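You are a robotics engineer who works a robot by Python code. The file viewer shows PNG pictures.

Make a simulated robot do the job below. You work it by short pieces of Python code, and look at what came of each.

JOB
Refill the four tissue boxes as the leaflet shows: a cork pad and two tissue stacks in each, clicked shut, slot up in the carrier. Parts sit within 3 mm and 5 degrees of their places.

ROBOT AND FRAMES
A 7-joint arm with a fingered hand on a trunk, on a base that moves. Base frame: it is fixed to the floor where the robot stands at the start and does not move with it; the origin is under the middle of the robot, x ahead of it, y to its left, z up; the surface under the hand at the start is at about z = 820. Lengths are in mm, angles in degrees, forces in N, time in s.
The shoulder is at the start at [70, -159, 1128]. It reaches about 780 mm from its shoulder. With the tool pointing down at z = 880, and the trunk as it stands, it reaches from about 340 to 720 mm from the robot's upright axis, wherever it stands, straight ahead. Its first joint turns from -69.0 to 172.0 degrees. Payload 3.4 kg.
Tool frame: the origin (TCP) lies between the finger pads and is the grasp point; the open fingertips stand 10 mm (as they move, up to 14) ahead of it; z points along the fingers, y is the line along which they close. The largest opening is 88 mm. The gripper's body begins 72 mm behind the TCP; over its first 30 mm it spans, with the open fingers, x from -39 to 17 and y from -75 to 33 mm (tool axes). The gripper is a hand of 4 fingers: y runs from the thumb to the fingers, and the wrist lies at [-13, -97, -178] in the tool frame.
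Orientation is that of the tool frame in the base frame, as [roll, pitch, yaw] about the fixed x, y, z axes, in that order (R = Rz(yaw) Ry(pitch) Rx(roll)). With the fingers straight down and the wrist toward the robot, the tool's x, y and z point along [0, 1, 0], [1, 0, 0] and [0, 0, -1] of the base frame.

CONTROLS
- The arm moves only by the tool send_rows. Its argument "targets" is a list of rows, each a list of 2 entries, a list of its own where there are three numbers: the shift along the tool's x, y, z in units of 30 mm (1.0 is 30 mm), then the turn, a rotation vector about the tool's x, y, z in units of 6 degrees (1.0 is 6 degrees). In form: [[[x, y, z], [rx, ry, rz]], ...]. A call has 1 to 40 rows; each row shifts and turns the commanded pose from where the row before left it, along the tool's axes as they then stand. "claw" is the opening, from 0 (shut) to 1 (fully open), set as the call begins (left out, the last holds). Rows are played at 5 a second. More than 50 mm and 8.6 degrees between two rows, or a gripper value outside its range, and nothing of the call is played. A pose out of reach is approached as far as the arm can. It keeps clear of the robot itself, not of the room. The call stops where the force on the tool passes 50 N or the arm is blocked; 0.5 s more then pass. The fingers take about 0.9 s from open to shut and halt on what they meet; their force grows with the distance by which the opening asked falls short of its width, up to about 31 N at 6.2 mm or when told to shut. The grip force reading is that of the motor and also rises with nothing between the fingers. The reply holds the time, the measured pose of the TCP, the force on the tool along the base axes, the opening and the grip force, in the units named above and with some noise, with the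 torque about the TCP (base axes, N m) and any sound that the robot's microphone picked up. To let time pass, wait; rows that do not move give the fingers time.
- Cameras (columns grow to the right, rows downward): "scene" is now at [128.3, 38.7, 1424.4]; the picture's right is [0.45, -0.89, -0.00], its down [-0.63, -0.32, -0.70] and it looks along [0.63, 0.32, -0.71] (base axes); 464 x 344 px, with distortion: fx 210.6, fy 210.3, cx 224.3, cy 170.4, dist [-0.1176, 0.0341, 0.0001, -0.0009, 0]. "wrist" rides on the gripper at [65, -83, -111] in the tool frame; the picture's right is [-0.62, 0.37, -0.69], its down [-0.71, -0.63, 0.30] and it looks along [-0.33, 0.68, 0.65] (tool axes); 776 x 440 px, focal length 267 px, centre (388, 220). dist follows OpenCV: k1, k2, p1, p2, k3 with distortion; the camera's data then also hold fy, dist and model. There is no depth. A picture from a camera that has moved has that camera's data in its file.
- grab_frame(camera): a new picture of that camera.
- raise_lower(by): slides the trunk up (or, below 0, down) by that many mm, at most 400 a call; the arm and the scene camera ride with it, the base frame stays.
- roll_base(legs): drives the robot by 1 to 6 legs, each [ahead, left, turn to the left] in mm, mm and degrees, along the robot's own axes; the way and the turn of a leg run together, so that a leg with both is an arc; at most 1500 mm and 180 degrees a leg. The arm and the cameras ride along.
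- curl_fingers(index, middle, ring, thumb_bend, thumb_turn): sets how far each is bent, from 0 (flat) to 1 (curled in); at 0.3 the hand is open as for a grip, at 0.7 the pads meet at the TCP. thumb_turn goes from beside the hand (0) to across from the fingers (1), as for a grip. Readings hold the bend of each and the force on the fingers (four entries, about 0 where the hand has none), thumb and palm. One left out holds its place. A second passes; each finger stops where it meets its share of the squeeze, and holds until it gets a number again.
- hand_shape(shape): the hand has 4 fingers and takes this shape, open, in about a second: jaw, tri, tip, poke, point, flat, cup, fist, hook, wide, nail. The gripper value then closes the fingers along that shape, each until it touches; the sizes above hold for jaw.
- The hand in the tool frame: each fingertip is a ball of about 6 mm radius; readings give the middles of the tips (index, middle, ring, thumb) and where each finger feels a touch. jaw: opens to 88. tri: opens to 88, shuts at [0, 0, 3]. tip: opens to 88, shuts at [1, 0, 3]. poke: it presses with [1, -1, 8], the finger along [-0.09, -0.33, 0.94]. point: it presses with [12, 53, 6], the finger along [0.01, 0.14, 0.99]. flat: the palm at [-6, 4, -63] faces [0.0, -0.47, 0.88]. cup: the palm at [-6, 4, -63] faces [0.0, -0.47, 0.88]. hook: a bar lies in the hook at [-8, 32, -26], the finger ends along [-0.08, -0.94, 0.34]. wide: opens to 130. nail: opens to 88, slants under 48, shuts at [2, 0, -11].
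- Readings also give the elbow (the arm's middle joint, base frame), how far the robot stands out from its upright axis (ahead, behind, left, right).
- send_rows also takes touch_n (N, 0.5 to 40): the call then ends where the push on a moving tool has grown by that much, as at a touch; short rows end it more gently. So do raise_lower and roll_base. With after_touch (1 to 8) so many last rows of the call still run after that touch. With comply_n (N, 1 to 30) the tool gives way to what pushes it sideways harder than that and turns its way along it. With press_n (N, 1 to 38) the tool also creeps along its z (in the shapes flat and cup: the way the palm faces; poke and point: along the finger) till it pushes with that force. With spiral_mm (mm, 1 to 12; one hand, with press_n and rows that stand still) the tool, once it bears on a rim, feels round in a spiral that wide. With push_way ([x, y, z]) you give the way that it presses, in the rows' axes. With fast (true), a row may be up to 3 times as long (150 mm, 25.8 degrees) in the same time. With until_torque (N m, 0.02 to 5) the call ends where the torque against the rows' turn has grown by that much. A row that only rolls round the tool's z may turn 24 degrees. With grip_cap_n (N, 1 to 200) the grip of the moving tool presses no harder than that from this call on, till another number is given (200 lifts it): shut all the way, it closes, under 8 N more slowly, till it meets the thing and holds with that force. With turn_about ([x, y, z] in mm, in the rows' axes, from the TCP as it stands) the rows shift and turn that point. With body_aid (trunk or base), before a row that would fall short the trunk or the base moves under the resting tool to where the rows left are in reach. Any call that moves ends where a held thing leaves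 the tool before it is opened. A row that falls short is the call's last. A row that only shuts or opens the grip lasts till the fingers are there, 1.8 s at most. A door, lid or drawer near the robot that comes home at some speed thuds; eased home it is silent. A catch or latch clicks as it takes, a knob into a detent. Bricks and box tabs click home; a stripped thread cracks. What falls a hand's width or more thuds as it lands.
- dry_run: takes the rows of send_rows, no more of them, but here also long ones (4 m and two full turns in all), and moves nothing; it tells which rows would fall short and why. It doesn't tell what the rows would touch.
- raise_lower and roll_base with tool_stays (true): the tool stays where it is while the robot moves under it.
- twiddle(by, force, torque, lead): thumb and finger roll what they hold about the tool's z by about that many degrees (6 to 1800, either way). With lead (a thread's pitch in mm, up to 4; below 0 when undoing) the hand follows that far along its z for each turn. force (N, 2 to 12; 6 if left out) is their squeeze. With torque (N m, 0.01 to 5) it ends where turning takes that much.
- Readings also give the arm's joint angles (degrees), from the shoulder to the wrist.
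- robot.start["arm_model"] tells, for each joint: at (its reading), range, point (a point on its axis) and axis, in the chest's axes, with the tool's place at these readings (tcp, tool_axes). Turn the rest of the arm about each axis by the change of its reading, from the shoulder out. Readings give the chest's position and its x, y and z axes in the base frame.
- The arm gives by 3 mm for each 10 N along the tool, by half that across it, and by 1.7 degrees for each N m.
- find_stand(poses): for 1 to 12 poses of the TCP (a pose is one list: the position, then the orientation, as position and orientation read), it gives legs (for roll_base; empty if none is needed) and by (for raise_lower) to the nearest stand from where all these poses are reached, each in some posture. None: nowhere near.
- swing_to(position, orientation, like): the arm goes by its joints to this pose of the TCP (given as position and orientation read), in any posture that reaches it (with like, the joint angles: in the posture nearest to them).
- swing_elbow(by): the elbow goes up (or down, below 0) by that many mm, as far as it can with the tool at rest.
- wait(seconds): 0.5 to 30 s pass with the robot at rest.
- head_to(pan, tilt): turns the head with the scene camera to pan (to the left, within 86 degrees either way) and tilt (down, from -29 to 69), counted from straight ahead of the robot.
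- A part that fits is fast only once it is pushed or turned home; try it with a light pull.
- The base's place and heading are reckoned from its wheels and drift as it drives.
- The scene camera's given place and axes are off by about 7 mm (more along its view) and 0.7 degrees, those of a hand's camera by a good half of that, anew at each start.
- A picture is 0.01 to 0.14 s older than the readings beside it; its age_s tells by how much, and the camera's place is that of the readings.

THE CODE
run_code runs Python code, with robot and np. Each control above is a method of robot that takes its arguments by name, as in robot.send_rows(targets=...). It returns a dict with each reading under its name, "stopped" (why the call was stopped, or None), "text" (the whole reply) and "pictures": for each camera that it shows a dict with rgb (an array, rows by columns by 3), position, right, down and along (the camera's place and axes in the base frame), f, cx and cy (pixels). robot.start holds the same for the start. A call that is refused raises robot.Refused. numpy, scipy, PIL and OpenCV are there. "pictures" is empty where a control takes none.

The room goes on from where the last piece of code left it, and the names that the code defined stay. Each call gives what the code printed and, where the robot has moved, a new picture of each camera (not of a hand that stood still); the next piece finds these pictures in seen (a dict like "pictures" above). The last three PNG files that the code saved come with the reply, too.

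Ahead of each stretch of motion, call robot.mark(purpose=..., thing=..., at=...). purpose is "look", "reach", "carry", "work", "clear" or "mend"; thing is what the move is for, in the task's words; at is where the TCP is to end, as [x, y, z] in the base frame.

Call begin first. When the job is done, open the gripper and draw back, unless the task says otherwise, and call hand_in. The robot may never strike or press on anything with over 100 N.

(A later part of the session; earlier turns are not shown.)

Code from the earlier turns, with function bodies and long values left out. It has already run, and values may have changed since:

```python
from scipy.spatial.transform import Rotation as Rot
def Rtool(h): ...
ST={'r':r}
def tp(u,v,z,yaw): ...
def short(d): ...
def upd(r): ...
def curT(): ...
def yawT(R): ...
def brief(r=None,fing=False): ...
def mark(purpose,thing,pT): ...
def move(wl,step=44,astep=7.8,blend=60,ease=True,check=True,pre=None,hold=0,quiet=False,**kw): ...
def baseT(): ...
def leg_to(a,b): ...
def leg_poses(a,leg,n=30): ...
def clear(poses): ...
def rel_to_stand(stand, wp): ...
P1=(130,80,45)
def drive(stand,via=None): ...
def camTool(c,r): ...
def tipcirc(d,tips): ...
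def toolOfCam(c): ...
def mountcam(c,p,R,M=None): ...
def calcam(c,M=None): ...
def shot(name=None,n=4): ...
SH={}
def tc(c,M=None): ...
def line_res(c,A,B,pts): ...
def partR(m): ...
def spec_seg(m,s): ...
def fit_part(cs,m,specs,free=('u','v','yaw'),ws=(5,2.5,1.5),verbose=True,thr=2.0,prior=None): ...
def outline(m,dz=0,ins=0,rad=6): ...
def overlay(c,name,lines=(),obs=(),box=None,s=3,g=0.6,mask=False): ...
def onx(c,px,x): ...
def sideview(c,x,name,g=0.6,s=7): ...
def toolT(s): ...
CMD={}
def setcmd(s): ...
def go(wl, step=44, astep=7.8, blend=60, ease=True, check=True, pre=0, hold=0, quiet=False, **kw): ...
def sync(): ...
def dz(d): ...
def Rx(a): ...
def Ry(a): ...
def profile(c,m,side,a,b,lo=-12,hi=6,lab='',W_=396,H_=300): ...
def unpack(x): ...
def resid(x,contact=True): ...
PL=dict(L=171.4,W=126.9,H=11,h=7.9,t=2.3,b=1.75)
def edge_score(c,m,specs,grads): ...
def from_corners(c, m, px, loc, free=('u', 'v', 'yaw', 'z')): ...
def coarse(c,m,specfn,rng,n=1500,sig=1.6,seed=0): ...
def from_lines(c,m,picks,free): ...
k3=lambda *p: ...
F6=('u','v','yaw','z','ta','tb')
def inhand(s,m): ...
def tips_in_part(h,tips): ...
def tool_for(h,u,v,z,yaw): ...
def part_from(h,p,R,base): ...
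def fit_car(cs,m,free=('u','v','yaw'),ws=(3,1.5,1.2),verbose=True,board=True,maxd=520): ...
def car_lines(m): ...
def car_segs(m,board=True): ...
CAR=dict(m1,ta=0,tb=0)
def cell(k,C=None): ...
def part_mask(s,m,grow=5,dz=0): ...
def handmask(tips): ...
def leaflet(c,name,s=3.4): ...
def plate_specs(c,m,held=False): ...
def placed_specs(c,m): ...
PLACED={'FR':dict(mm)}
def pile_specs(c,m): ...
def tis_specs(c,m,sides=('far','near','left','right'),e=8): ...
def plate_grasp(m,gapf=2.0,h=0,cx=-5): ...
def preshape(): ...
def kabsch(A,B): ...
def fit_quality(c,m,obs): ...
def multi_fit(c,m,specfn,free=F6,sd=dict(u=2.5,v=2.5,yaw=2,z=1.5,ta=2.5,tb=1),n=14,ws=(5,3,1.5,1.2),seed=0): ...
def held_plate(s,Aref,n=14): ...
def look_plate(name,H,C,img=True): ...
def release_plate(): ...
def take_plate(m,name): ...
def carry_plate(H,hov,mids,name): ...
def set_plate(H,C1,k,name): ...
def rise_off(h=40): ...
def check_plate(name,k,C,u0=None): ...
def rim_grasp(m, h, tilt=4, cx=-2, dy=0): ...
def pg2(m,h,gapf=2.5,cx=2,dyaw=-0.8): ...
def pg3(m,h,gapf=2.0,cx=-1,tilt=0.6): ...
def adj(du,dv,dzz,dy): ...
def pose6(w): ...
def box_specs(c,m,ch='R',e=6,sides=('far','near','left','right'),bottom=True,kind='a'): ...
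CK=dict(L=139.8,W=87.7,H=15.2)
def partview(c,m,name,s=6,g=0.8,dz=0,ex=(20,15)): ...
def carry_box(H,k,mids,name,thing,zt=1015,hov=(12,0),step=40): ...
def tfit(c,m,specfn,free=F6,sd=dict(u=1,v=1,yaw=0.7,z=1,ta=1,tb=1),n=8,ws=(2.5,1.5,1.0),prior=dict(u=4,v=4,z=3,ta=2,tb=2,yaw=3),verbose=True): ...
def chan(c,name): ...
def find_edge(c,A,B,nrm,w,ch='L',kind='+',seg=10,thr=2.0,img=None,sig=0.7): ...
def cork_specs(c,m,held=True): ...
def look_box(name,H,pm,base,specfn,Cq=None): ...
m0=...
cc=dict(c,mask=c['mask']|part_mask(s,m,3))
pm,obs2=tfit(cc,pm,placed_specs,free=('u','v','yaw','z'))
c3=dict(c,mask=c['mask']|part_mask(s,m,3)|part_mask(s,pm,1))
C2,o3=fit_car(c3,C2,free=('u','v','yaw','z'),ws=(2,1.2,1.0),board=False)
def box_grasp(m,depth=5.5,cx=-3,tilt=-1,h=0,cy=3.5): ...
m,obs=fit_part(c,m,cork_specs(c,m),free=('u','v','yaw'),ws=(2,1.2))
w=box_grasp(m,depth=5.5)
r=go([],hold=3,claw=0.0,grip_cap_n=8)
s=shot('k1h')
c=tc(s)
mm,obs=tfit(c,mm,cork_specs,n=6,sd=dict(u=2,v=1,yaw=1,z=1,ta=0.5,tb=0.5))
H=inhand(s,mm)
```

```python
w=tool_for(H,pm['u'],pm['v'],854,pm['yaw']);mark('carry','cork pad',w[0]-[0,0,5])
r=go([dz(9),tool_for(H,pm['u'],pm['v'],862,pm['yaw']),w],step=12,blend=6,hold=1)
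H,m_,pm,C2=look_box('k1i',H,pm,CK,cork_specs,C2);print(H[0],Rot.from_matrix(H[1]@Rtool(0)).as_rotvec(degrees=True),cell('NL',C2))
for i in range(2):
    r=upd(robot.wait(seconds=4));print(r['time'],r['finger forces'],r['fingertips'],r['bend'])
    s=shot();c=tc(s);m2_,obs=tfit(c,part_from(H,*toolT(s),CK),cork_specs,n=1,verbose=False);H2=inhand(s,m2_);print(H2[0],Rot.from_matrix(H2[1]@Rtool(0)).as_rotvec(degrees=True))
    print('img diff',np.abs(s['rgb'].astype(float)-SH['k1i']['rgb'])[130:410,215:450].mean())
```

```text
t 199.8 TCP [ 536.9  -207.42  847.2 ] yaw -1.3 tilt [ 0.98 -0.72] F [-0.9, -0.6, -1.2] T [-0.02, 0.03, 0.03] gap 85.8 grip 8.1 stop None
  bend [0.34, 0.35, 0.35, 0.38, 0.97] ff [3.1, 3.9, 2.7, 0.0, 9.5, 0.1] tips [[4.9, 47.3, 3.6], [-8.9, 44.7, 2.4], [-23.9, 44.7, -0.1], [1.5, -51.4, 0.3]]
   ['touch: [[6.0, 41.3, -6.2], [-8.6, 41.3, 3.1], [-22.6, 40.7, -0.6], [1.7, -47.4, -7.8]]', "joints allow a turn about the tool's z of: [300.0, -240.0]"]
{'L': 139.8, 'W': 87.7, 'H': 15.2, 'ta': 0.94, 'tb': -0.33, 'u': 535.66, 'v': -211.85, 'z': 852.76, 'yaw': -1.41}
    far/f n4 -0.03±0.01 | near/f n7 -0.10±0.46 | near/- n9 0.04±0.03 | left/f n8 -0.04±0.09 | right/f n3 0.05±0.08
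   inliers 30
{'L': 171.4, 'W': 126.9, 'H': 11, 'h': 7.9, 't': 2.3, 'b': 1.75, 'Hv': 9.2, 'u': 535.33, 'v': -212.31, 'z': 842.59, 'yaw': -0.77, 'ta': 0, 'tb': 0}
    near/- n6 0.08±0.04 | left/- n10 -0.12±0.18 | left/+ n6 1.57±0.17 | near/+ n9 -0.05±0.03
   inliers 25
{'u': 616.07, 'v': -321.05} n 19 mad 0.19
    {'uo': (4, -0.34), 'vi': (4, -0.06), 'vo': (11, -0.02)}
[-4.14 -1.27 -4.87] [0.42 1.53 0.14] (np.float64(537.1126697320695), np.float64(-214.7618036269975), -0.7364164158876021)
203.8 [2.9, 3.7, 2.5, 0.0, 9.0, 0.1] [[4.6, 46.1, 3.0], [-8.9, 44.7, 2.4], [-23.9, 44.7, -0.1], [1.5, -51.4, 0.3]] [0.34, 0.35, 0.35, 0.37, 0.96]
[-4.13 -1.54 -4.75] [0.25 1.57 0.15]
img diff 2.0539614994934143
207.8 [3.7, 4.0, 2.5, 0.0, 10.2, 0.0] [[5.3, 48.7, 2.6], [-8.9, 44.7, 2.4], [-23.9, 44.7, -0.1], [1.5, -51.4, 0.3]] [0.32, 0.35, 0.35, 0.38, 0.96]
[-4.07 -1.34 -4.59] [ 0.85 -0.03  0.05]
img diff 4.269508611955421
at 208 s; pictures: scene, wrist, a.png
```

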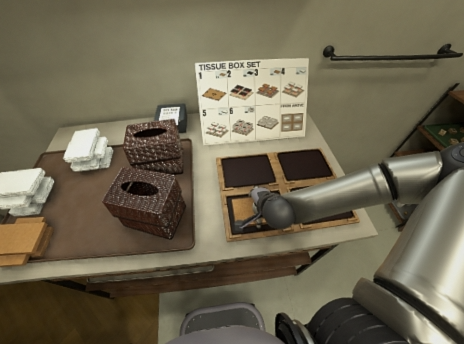

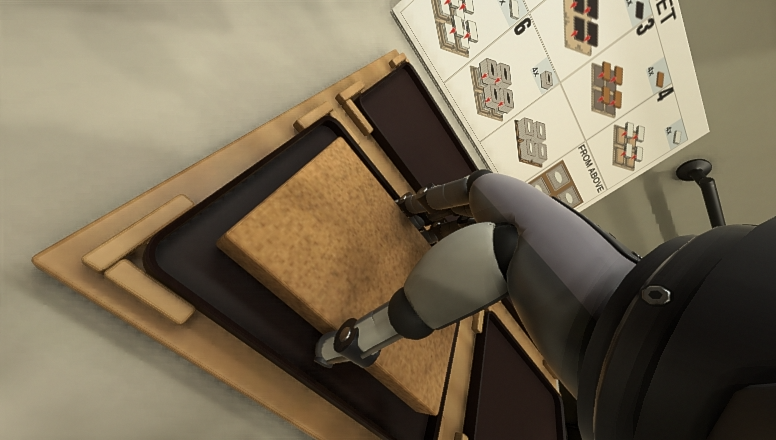

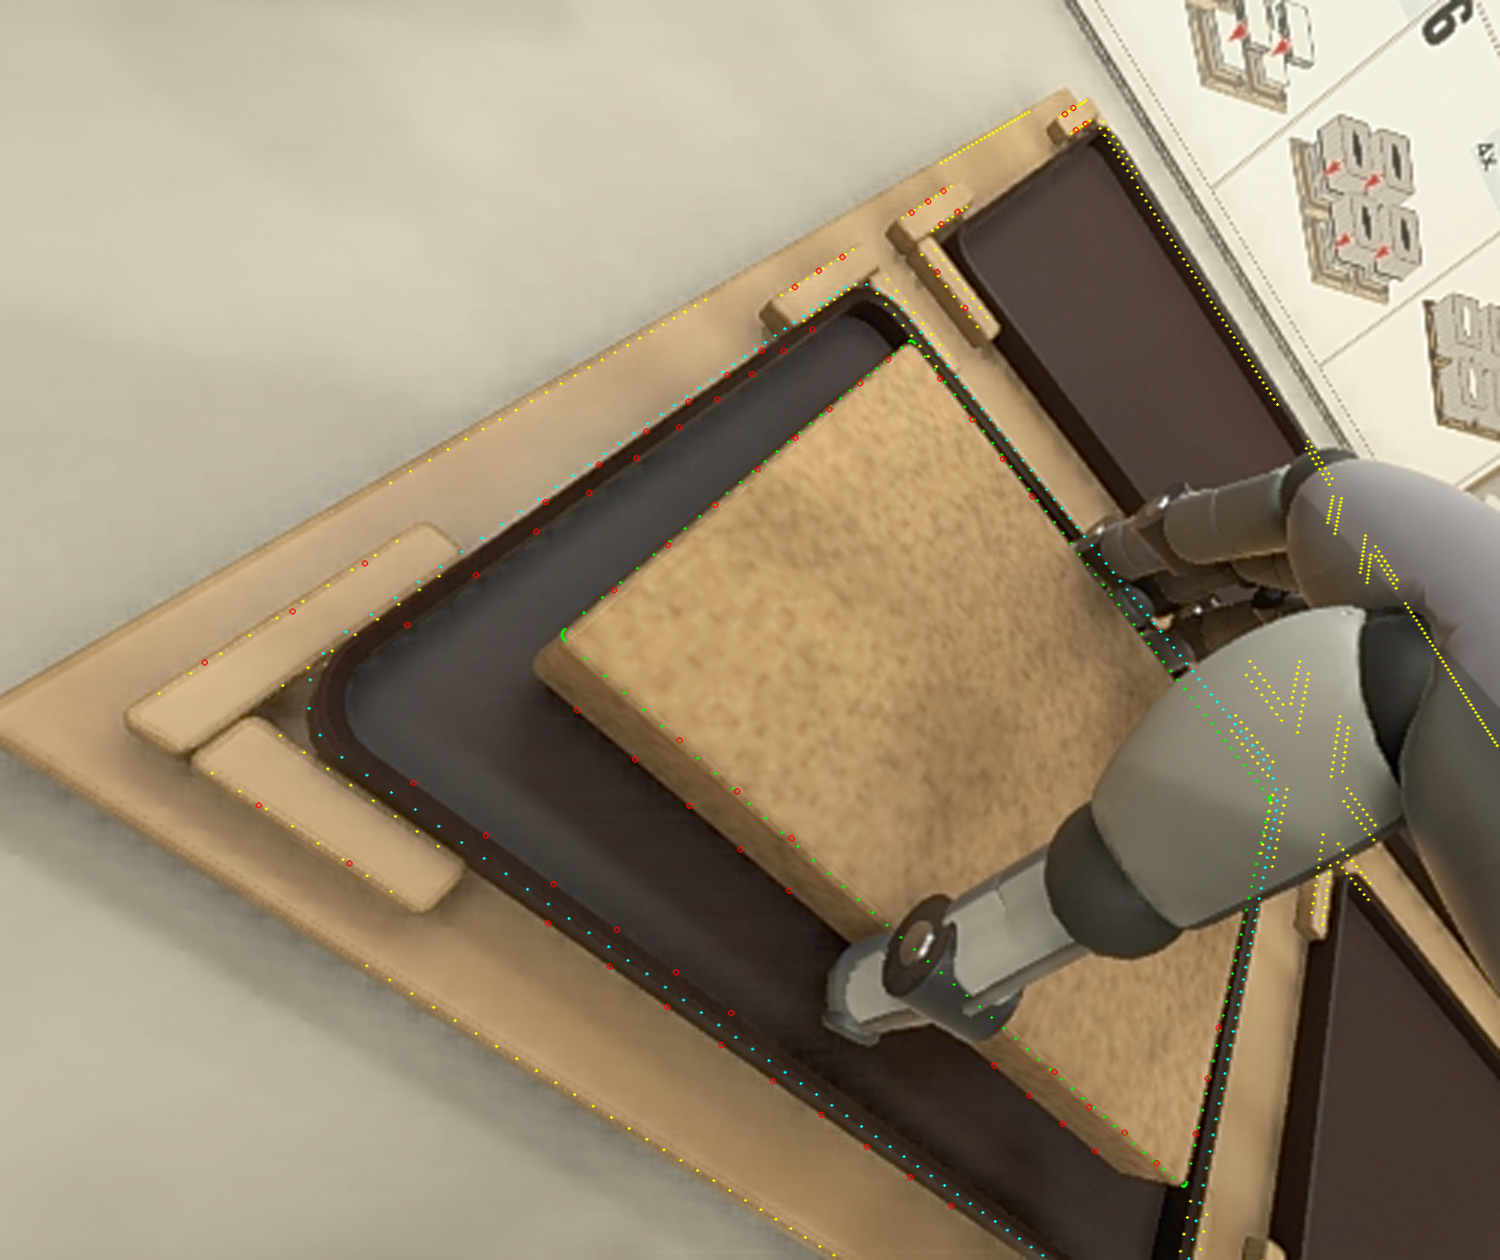

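```python
H=H2;s=shot('k1j');setcmd(s)
zs=pm['z']-7.9+15.2
w=tool_for(H,pm['u'],pm['v']-0.3,zs-1.6,pm['yaw'])
r=go([w],step=2.5,hold=2)
H,m_,pm,C2=look_box('k1k',H,pm,CK,cork_specs,C2);print(H[0],cell('NL',C2))
```

```text
t 208.9 TCP [ 535.96 -209.65  844.1 ] yaw -0.8 tilt [ 1.1  -0.32] F [0.6, 0.0, 4.1] T [-0.02, -0.05, 0.0] gap 86.9 grip 8.1 stop None
  bend [0.32, 0.35, 0.35, 0.38, 0.96] ff [4.4, 4.2, 2.5, 0.0, 10.2, 0.0] tips [[5.3, 48.7, 2.6], [-8.9, 44.7, 2.4], [-23.9, 44.7, -0.1], [1.5, -51.4, 0.3]]
   ['mean force: [0.8, 0.5, 2.98]', 'touch: [[5.9, 41.3, -6.1], [-9.2, 41.1, 3.0], [-22.6, 41.0, 0.1], [0.6, -47.3, -7.6]]', "joints allow a turn about the tool's z of: [300.0, -240.0]"]
{'L': 139.8, 'W': 87.7, 'H': 15.2, 'ta': -0.16, 'tb': -0.24, 'u': 535.55, 'v': -211.7, 'z': 847.96, 'yaw': -0.86}
    far/f n4 -0.03±0.02 | near/f n7 -0.14±0.59 | near/- n9 0.02±0.05 | left/f n8 -0.03±0.10 | right/f n3 0.07±0.06
   inliers 29
{'L': 171.4, 'W': 126.9, 'H': 11, 'h': 7.9, 't': 2.3, 'b': 1.75, 'Hv': 9.2, 'u': 535.17, 'v': -211.38, 'z': 840.11, 'yaw': -0.75, 'ta': 0, 'tb': 0}
    near/- n6 0.03±0.03 | left/- n10 -0.12±0.13 | left/+ n6 1.88±0.22 | near/+ n9 -0.04±0.04
   inliers 25
{'u': 615.94, 'v': -320.19} n 18 mad 0.16
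    {'uo': (2, -0.03), 'vi': (4, -0.02), 'vo': (12, -0.03)}
[-4.04 -1.25 -5.01] (np.float64(536.980311007775), np.float64(-213.89360416808887), -0.7364164158876021)
at 209 s; pictures: scene, wrist, a.png
```

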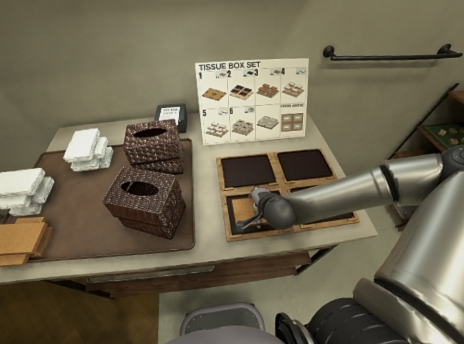

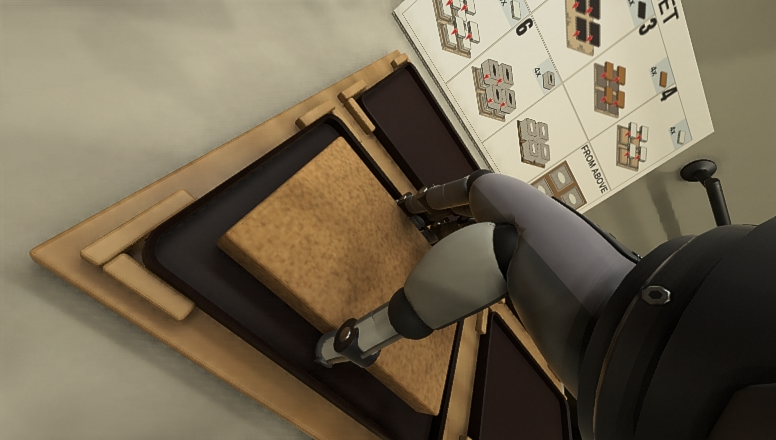

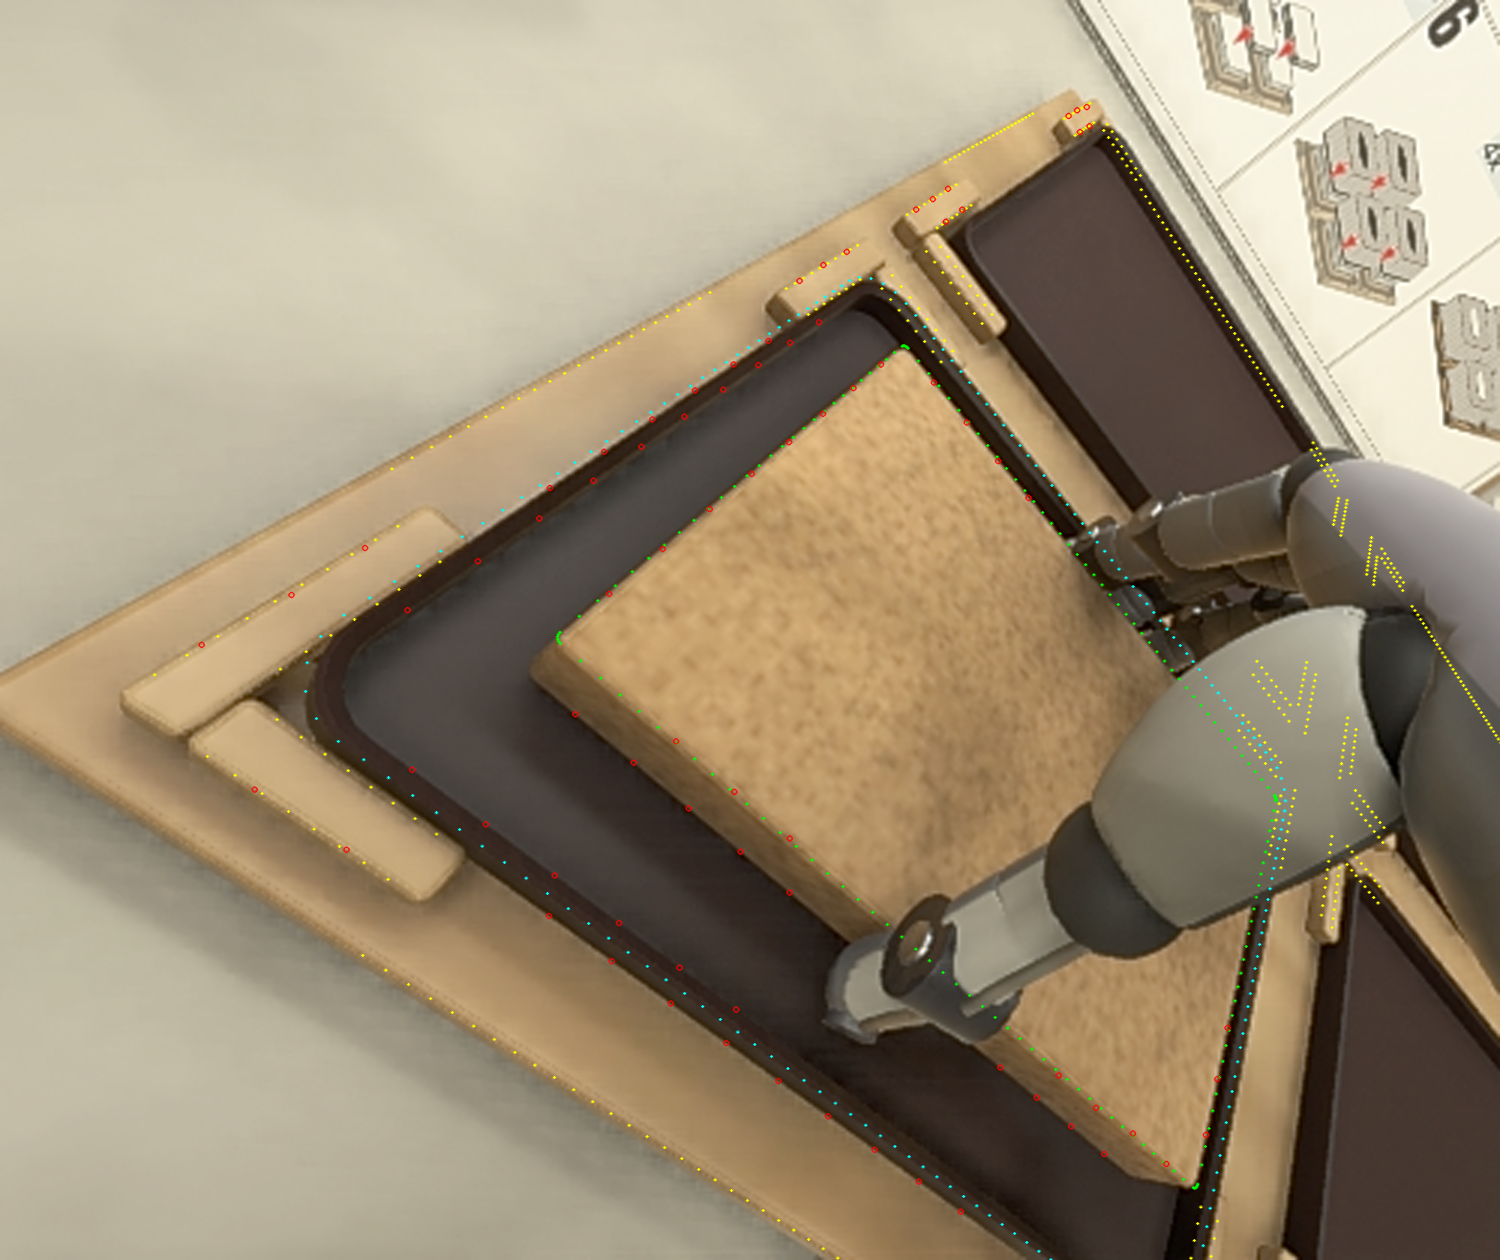

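```python
def placed2(c,m): 
    sp_=[s for s in plate_specs(c,m,False) if not(s[0]=='left' and s[3]=='-')]
    return sp_+[('left',0.9,0,'+','L',-34,34),('right',0.3,0.3,'+','L',-50,50),('near',9.2,0,'+','L',-55,55),('far',0.3,0.3,'+','L',-55,55)]
placed_specs=placed2
mark('work','cork pad and base plate',CMD['p']+[2,-2.4,0])
r=go([(CMD['p']+[2.0,-2.4,0],CMD['R'])],step=1.5,hold=2)
H,m_,pm,C2=look_box('k1l',H,dict(pm,u=pm['u']+1,v=pm['v']-2),CK,cork_specs,dict(C2,u=C2['u']+1,v=C2['v']-2));print(H[0],cell('NL',C2))
```

```text
t 210.3 TCP [ 539.02 -211.34  844.7 ] yaw -0.8 tilt [ 1.2  -0.32] F [-0.7, 0.7, 4.6] T [0.02, -0.09, -0.01] gap 87.9 grip 7.9 stop None
  bend [0.31, 0.35, 0.35, 0.38, 0.97] ff [5.6, 3.4, 1.6, 0.0, 10.9, 0.0] tips [[4.3, 48.1, 3.0], [-9.7, 45.1, 3.9], [-22.7, 44.6, 0.9], [1.5, -51.4, 0.3]]
   ['mean force: [-0.45, 0.34, 3.48]', 'touch: [[6.0, 41.0, -5.1], [-9.0, 40.9, 3.8], [-22.5, 40.2, 1.2], [1.1, -47.7, -7.0]]', "joints allow a turn about the tool's z of: [300.0, -240.0]"]
{'L': 139.8, 'W': 87.7, 'H': 15.2, 'ta': -0.14, 'tb': -0.21, 'u': 535.81, 'v': -215.23, 'z': 849.13, 'yaw': -0.55}
    far/f n4 -0.02±0.02 | near/f n7 -0.12±0.47 | near/- n9 0.05±0.04 | left/f n8 -0.02±0.09 | right/f n3 0.07±0.08
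   inliers 30
{'L': 171.4, 'W': 126.9, 'H': 11, 'h': 7.9, 't': 2.3, 'b': 1.75, 'Hv': 9.2, 'u': 534.21, 'v': -213.62, 'z': 842.13, 'yaw': -0.78, 'ta': 0, 'tb': 0}
    near/- n6 0.00±0.04 | left/+ n7 -0.02±0.05 | near/+ n9 -0.01±0.02
   inliers 22
{'u': 615.0, 'v': -321.48} n 19 mad 0.17
    {'uo': (4, -0.1), 'vi': (4, -0.19), 'vo': (11, -0.01)}
[-3.98 -1.48 -4.79] (np.float64(536.0424394633466), np.float64(-215.18934387497933), -0.7364164158876021)
at 210 s; pictures: scene, wrist, a.png
```

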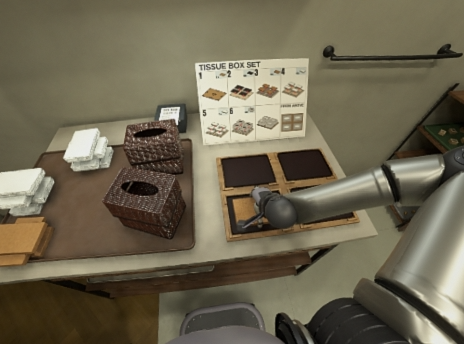

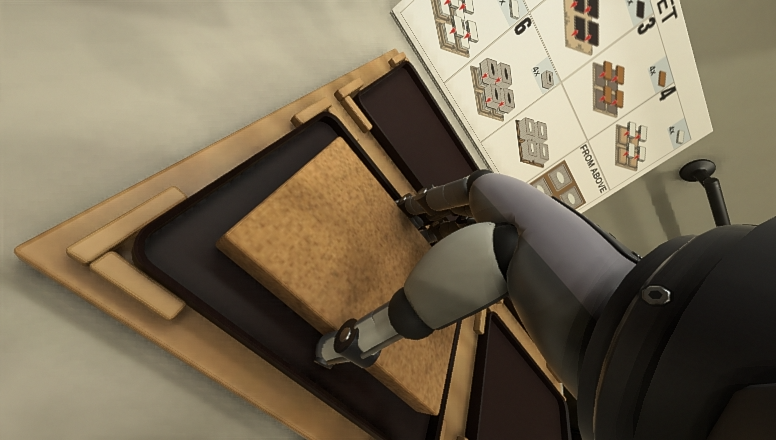

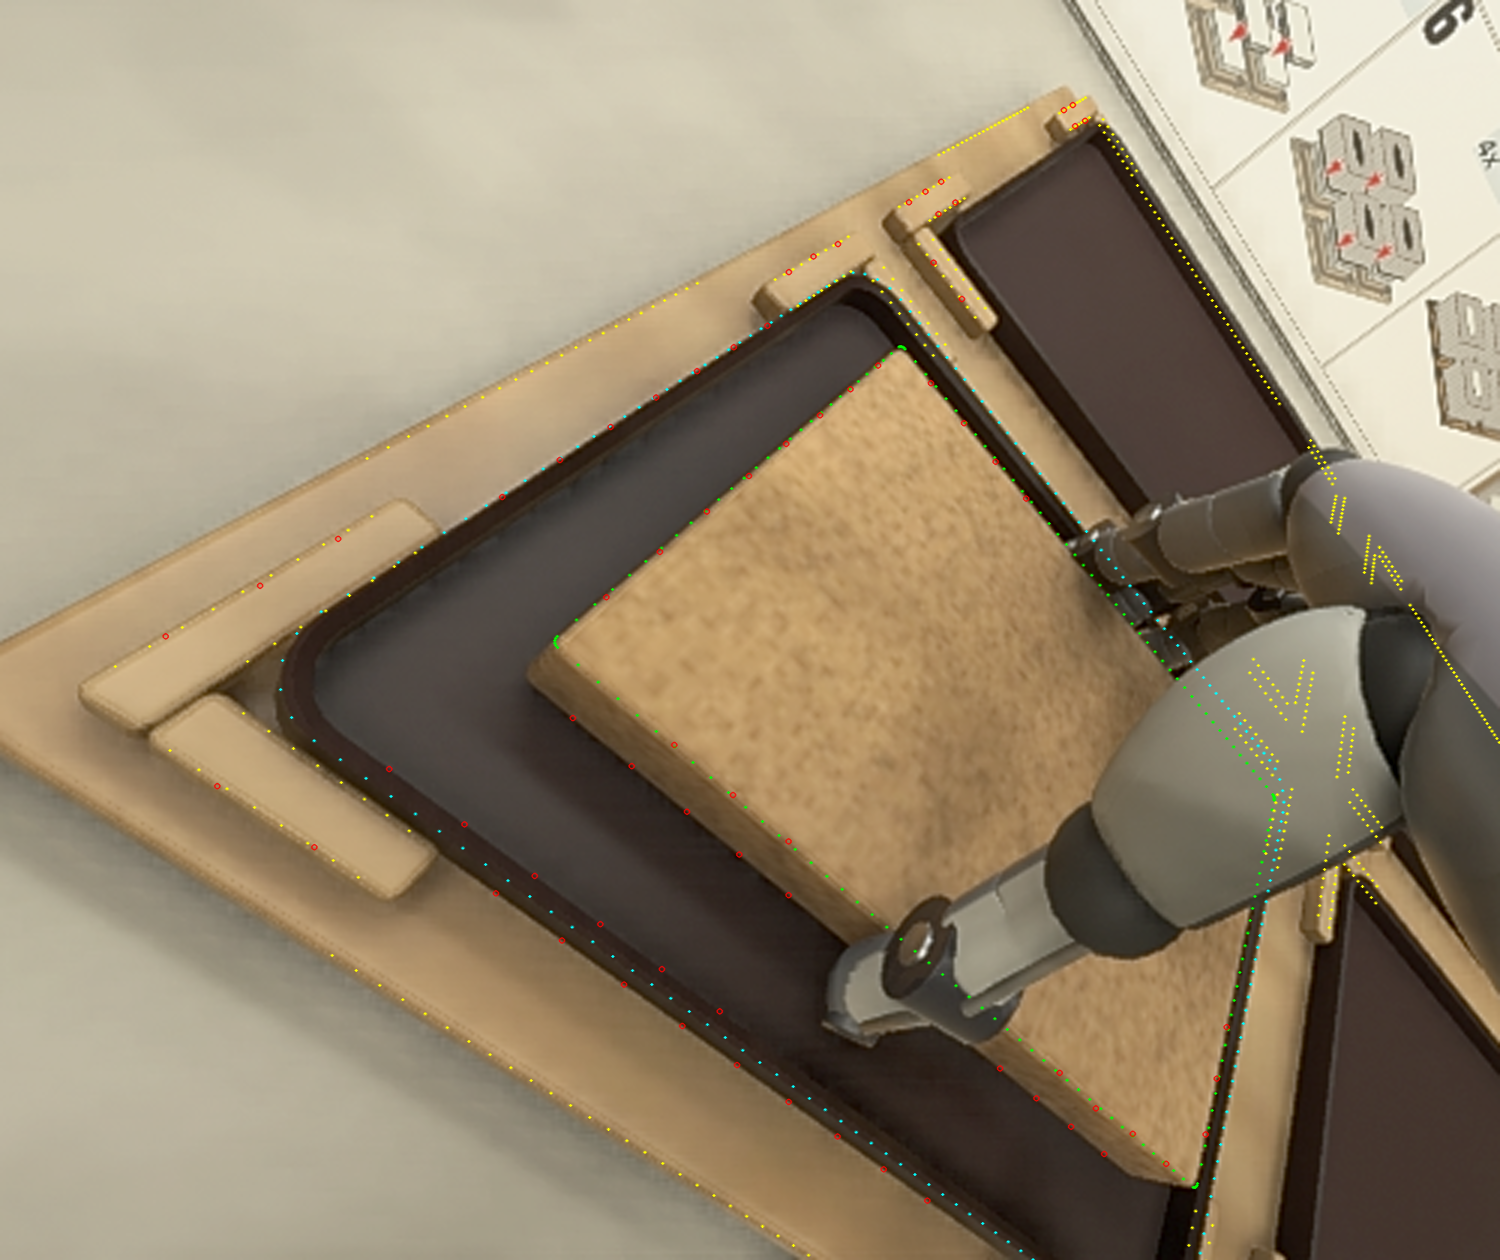

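```python
p0=CMD['p'].copy();R0=CMD['R']
mark('mend','box base plate',p0+[5.6,-13.3,1.5])
r=go([(p0+[0,-1,1.8],R0),(p0+[5.6,-13.3,1.8],R0)],step=4,blend=1,hold=1)
r=go([(p0+[0,0,1.8],R0)],step=8,hold=1)
H,m_,pm,C2=look_box('k1m',H,dict(pm,u=pm['u']+1.5,v=pm['v']-1.5),CK,cork_specs,dict(C2,u=C2['u']+1.5,v=C2['v']-1.5));print(H[0],cell('NL',C2))
```

```text
t 212.0 TCP [ 544.45 -225.73  845.1 ] yaw -0.8 tilt [ 1.1  -0.22] F [-1.3, 0.0, 1.3] T [0.02, -0.08, 0.06] gap 87.8 grip 8.1 stop None
  bend [0.32, 0.35, 0.35, 0.38, 0.97] ff [7.1, 3.4, 1.7, 0.0, 11.0, 0.0] tips [[4.7, 47.4, 2.8], [-9.7, 45.1, 3.9], [-22.7, 44.6, 0.9], [1.5, -51.4, 0.3]]
   ['touch: [[4.7, 42.1, -3.5], [-9.2, 40.6, 4.2], [-22.7, 41.0, 1.3], [1.0, -47.4, -7.5]]', "joints allow a turn about the tool's z of: [300.0, -230.0]"]
t 213.2 TCP [ 539.13 -211.68  845.  ] yaw -0.9 tilt [ 1.1  -0.12] F [0.9, -0.2, 1.6] T [0.03, -0.05, -0.02] gap 87.8 grip 8.5 stop None
  bend [0.32, 0.35, 0.35, 0.38, 0.97] ff [5.0, 3.6, 1.6, 0.0, 9.7, 0.1] tips [[4.7, 47.4, 2.8], [-9.5, 44.1, 4.5], [-22.7, 44.6, 0.9], [1.5, -51.4, 0.3]]
   ['touch: [[6.6, 41.2, -5.4], [-9.9, 41.5, 2.9], [-22.9, 41.4, 1.3], [0.5, -46.8, -7.3]]', "joints allow a turn about the tool's z of: [300.0, -240.0]"]
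{'L': 139.8, 'W': 87.7, 'H': 15.2, 'ta': -0.08, 'tb': 0.11, 'u': 536.93, 'v': -215.61, 'z': 848.48, 'yaw': -1.15}
    far/f n4 -0.04±0.03 | near/f n8 -0.14±0.63 | near/- n10 0.04±0.63 | left/f n8 -0.03±0.11 | right/f n3 0.05±0.10
   inliers 30
{'L': 171.4, 'W': 126.9, 'H': 11, 'h': 7.9, 't': 2.3, 'b': 1.75, 'Hv': 9.2, 'u': 536.78, 'v': -215.12, 'z': 841.55, 'yaw': -0.85, 'ta': 0, 'tb': 0}
    near/- n6 -0.00±0.03 | left/+ n7 0.03±0.09 | near/+ n10 -0.01±0.03 | far/+ n1 -0.00±0.00
   inliers 24
{'u': 615.66, 'v': -323.45} n 11 mad 0.22
    {'ui': (3, 1.1), 'uo': (4, 0.08), 'vi': (4, 0.03)}
[-4.26 -1.68 -4.7 ] (np.float64(536.6967657885903), np.float64(-217.15973279524093), -0.7364164158876021)
at 213 s; pictures: scene, wrist, a.png
```

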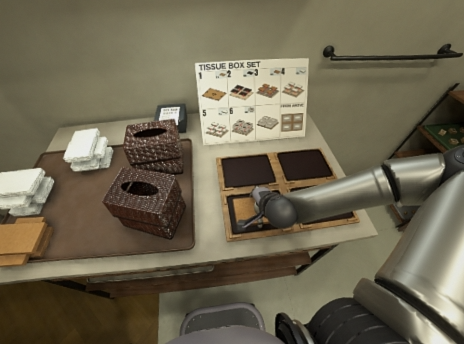

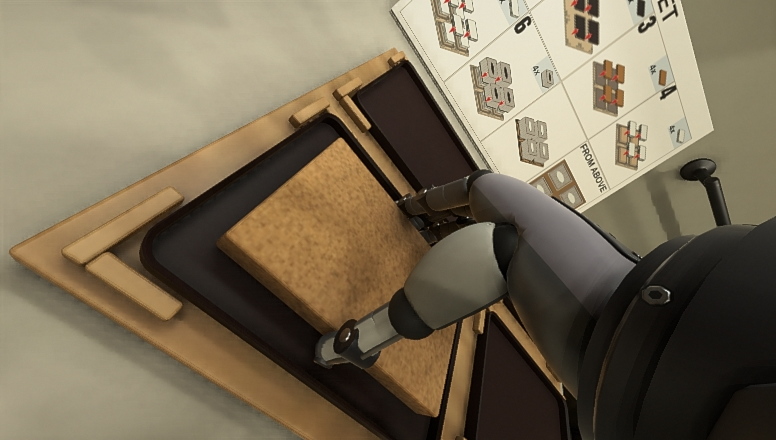

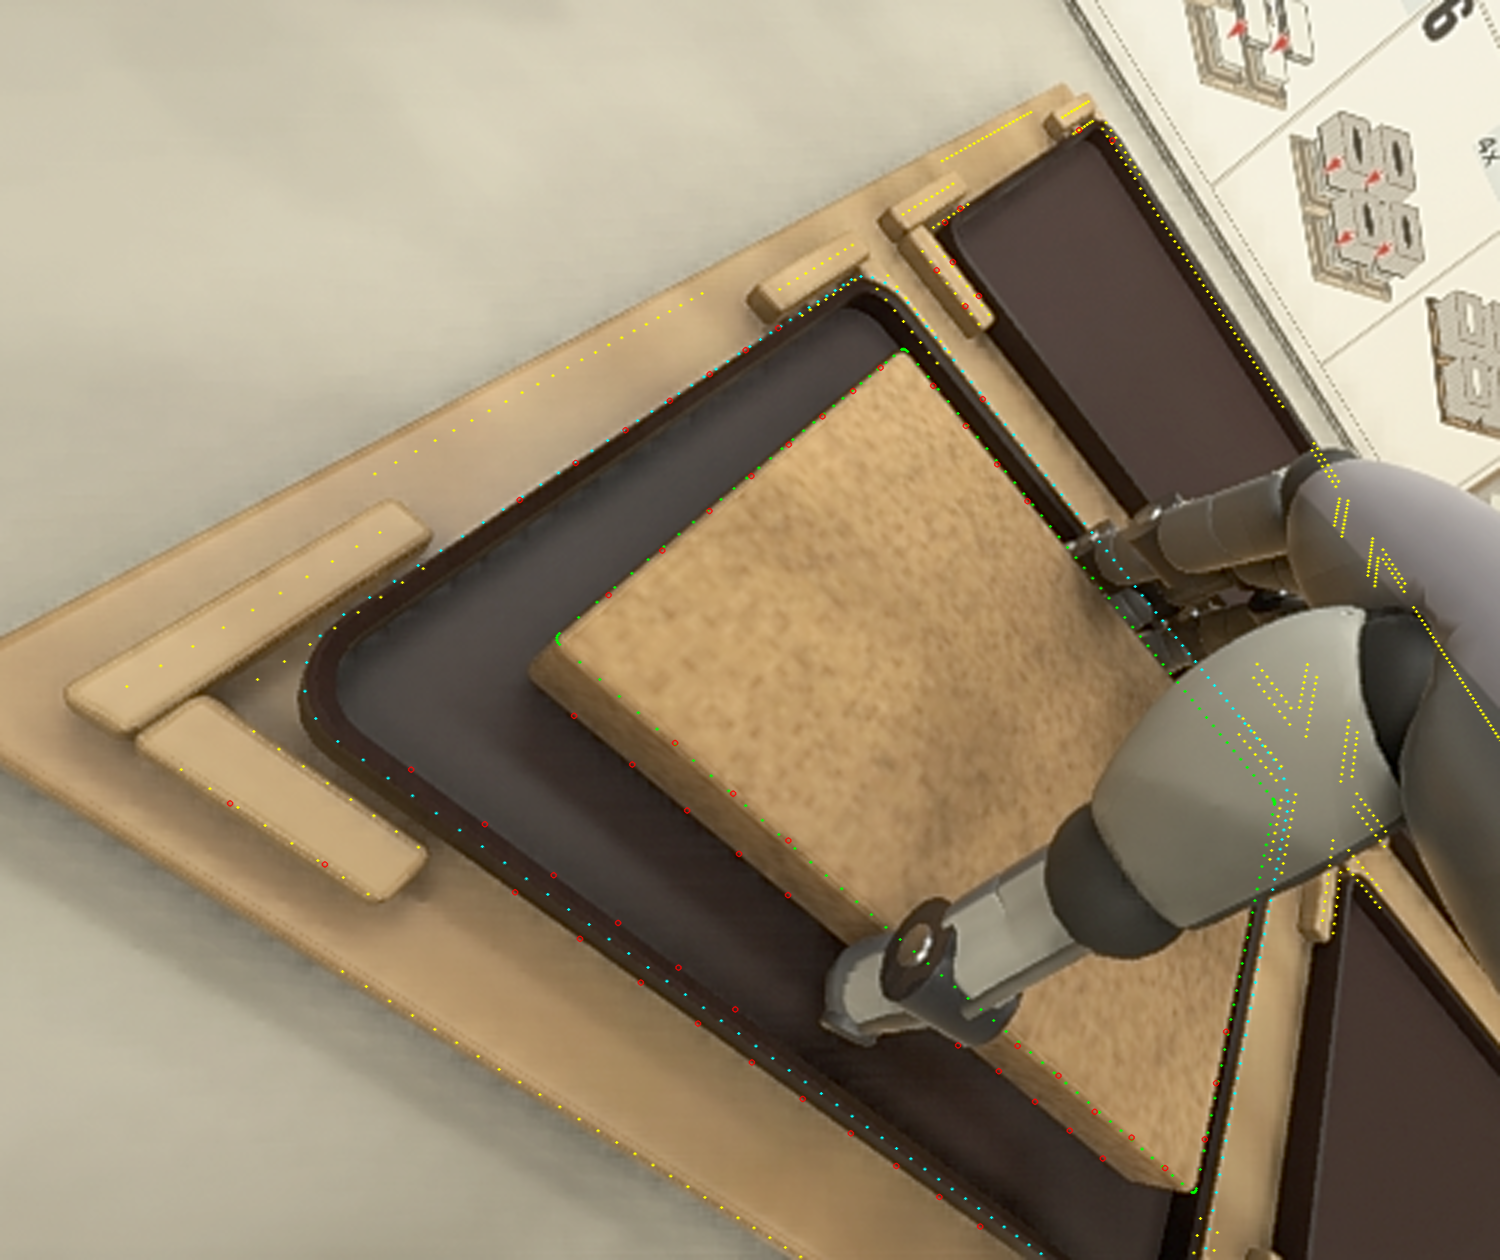

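```python
s=SH['k1m'];c=tc(s);c3=dict(c,mask=c['mask']|part_mask(s,m_,3)|part_mask(s,pm,1))
C2,o3=fit_car(c3,dict(C2,u=615.6,v=-320.6),free=('u','v'),ws=(2,1.2,1.0),board=False);print(cell('NL',C2),pm['u'],pm['v'],m_['u'],m_['v'])
CAR.update(u=C2['u'],v=C2['v'],yaw=-0.7);PLACED['NL']=dict(pm)
def release_and_go(thing,claw,nxt,nthing,stand=P1,rise=45,claw2=0.82,zt=990):
    mark('clear',thing,CMD['p']+[0,0,rise])
    p0=CMD['p'].copy();R0=CMD['R']
    r=go([(p0+[0,0,rise],R0)],step=22,pre=1,claw=claw)
    wq=tp(nxt[0],nxt[1],zt,nxt[3]);w=rel_to_stand(stand,wq);print(w[0],yawT(w[1]))
    mark('reach',nthing,tp(*nxt)[0])
    r=go([(np.r_[p0[:2]+0.12*(w[0][:2]-p0[:2]),zt-5],R0),w],claw=claw2,blend=70)
    return r
r=release_and_go('cork pad',0.73,(526,489,863,-4),'cork pad')
s=shot('k1n');c=tc(s);setcmd(s)
def check_cell(s,k,base,specfn,ztop,img='a.png'):
    c=tc(s);u,v,y=cell(k,CAR)
    m_,obs=tfit(c,dict(base,u=u,v=v,z=ztop,yaw=y),specfn,free=('u','v','yaw'),n=6,sd=dict(u=2,v=2,yaw=1),ws=(3,2,1.2))
    cc=dict(c,mask=c['mask']|part_mask(s,m_,2))
    p2,obs2=tfit(cc,dict(PL,u=m_['u'],v=m_['v'],z=842,yaw=y,ta=0,tb=0),placed_specs,free=('u','v','yaw'),n=6,sd=dict(u=1.5,v=1.5,yaw=0.4))
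    overlay(c,img,[outline(m_,rad=1),outline(p2,rad=10)],[(c,a,b) for _,a,b in obs+obs2],s=6,g=0.7)
    print('offset from plate',m_['u']-p2['u'],m_['v']-p2['v'],m_['yaw']-p2['yaw']);return m_,p2
check_cell(s,'NL',CK,cork_specs,849.3)
```

```text
{'u': 615.6, 'v': -320.92} n 19 mad 0.19
    {'uo': (4, 0.05), 'vi': (4, -0.37), 'vo': (11, 0.01)}
(np.float64(536.6406871068441), np.float64(-214.6316332098557), -0.7364164158876021) 536.7824199312208 -215.12260160381217 536.9335248317632 -215.61371341237117
t 215.1 TCP [ 538.59 -214.02  889.3 ] yaw -0.8 tilt [ 1.1  -0.12] F [0.3, -0.2, 0.6] T [0.03, 0.02, -0.01] gap 94.9 grip 0.1 stop None
  bend [0.29, 0.28, 0.27, 0.38, 0.97] ff [0.0, 0.1, 0.0, 0.0, 0.1, 0.1] tips [[5.9, 52.7, -0.1], [-9.0, 53.2, 1.8], [-22.8, 53.4, -0.8], [-0.4, -53.9, -0.5]]
   ["joints allow a turn about the tool's z of: [300.0, -240.0]"]
[700.37 -51.09 990.  ] -48.8
t 217.8 TCP [700.32 -50.49 992.7 ] yaw -48.7 tilt [-0.08 -0.21] F [-1.1, 0.6, 0.1] T [0.01, 0.03, -0.01] gap 107.7 grip 0.1 stop None
  bend [0.24, 0.24, 0.22, 0.0, 1.0] ff [0.1, 0.0, 0.0, 0.0, 0.0, 0.0] tips [[5.4, 59.6, -3.7], [-9.0, 58.6, -1.8], [-23.2, 59.5, -5.4], [-0.2, -58.4, -4.0]]
   ["joints allow a turn about the tool's z of: [50.0, -90.0]"]
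{'L': 139.8, 'W': 87.7, 'H': 15.2, 'ta': 0, 'tb': 0, 'u': 536.32, 'v': -215.75, 'z': 849.3, 'yaw': -0.98}
    far/f n8 0.16±0.16 | far/- n8 -0.00±0.12 | near/f n5 -0.10±0.05 | left/f n4 -0.45±0.06 | left/- n4 0.29±0.03 | right/f n8 0.02±0.02
   inliers 36
{'L': 171.4, 'W': 126.9, 'H': 11, 'h': 7.9, 't': 2.3, 'b': 1.75, 'Hv': 9.2, 'u': 533.55, 'v': -216.68, 'z': 842, 'yaw': -0.68, 'ta': 0, 'tb': 0}
    near/+ n3 0.04±0.11 | far/+ n1 0.02±0.00
   inliers 4
offset from plate 2.7700064052273774 0.9251757717251223 -0.30229281000976405
at 218 s; pictures: scene, wrist, a.png
```

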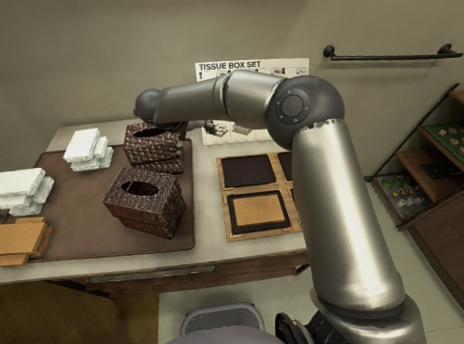

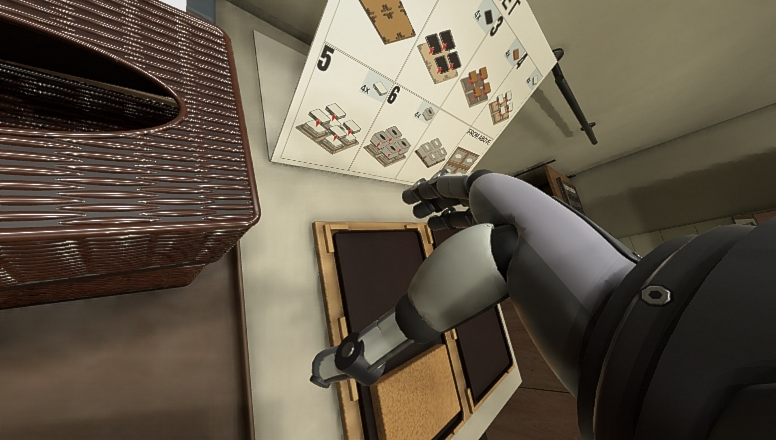

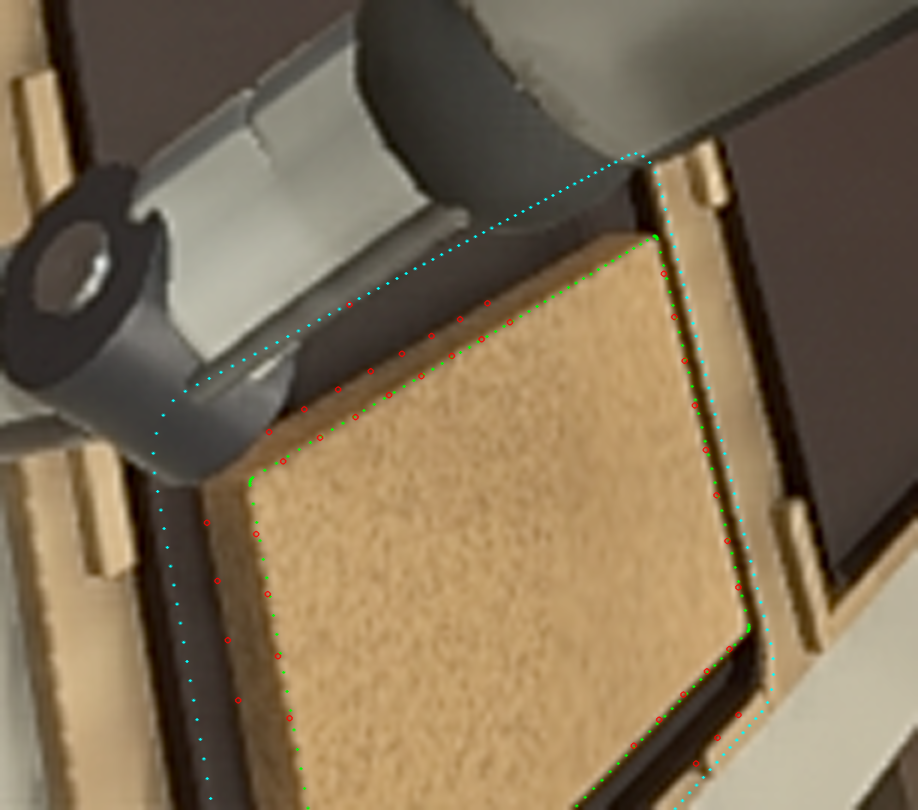

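```python
r=drive(P1)
s=shot('k2a');setcmd(s);c=tc(s)
m0=dict(CK,u=525.9,v=489.4,z=868.4,yaw=-4)
m,obs=tfit(c,m0,cork_specs,free=('u','v','yaw'),n=14,sd=dict(u=4,v=4,yaw=1.5),ws=(4,2,1.2),prior=dict(u=10,v=10,yaw=5))
m,obs=fit_part(c,m,cork_specs(c,m),free=('u','v','yaw','z'),ws=(1.5,1.2))
overlay(c,'a.png',[outline(m,rad=0.5),outline(m,m['H'],rad=0.5)],obs,s=4,g=0.8)
```

```text
base [131.51  78.32  44.1 ] stop None
t 220.6 TCP [530.23 487.88 990.5 ] yaw -4.6 tilt [ 0.18 -0.32] F [0.0, 0.3, 0.3] T [-0.03, 0.03, 0.0] gap 107.7 grip 0.0 stop None
{'L': 139.8, 'W': 87.7, 'H': 15.2, 'ta': 0, 'tb': 0, 'u': 524.89, 'v': 487.81, 'z': 868.4, 'yaw': -4.06}
    far/f n13 0.17±0.23 | near/f n13 -0.09±0.11 | near/- n1 0.47±0.00 | left/f n8 -0.04±0.19
   inliers 33
{'L': 139.8, 'W': 87.7, 'H': 15.2, 'ta': 0, 'tb': 0, 'u': 524.73, 'v': 487.81, 'z': 869.08, 'yaw': -4.08}
    far/f n13 -0.02±0.23 | near/f n13 -0.02±0.11 | near/- n1 0.54±0.00 | left/f n8 -0.04±0.19
at 221 s; pictures: scene, wrist, a.png
```

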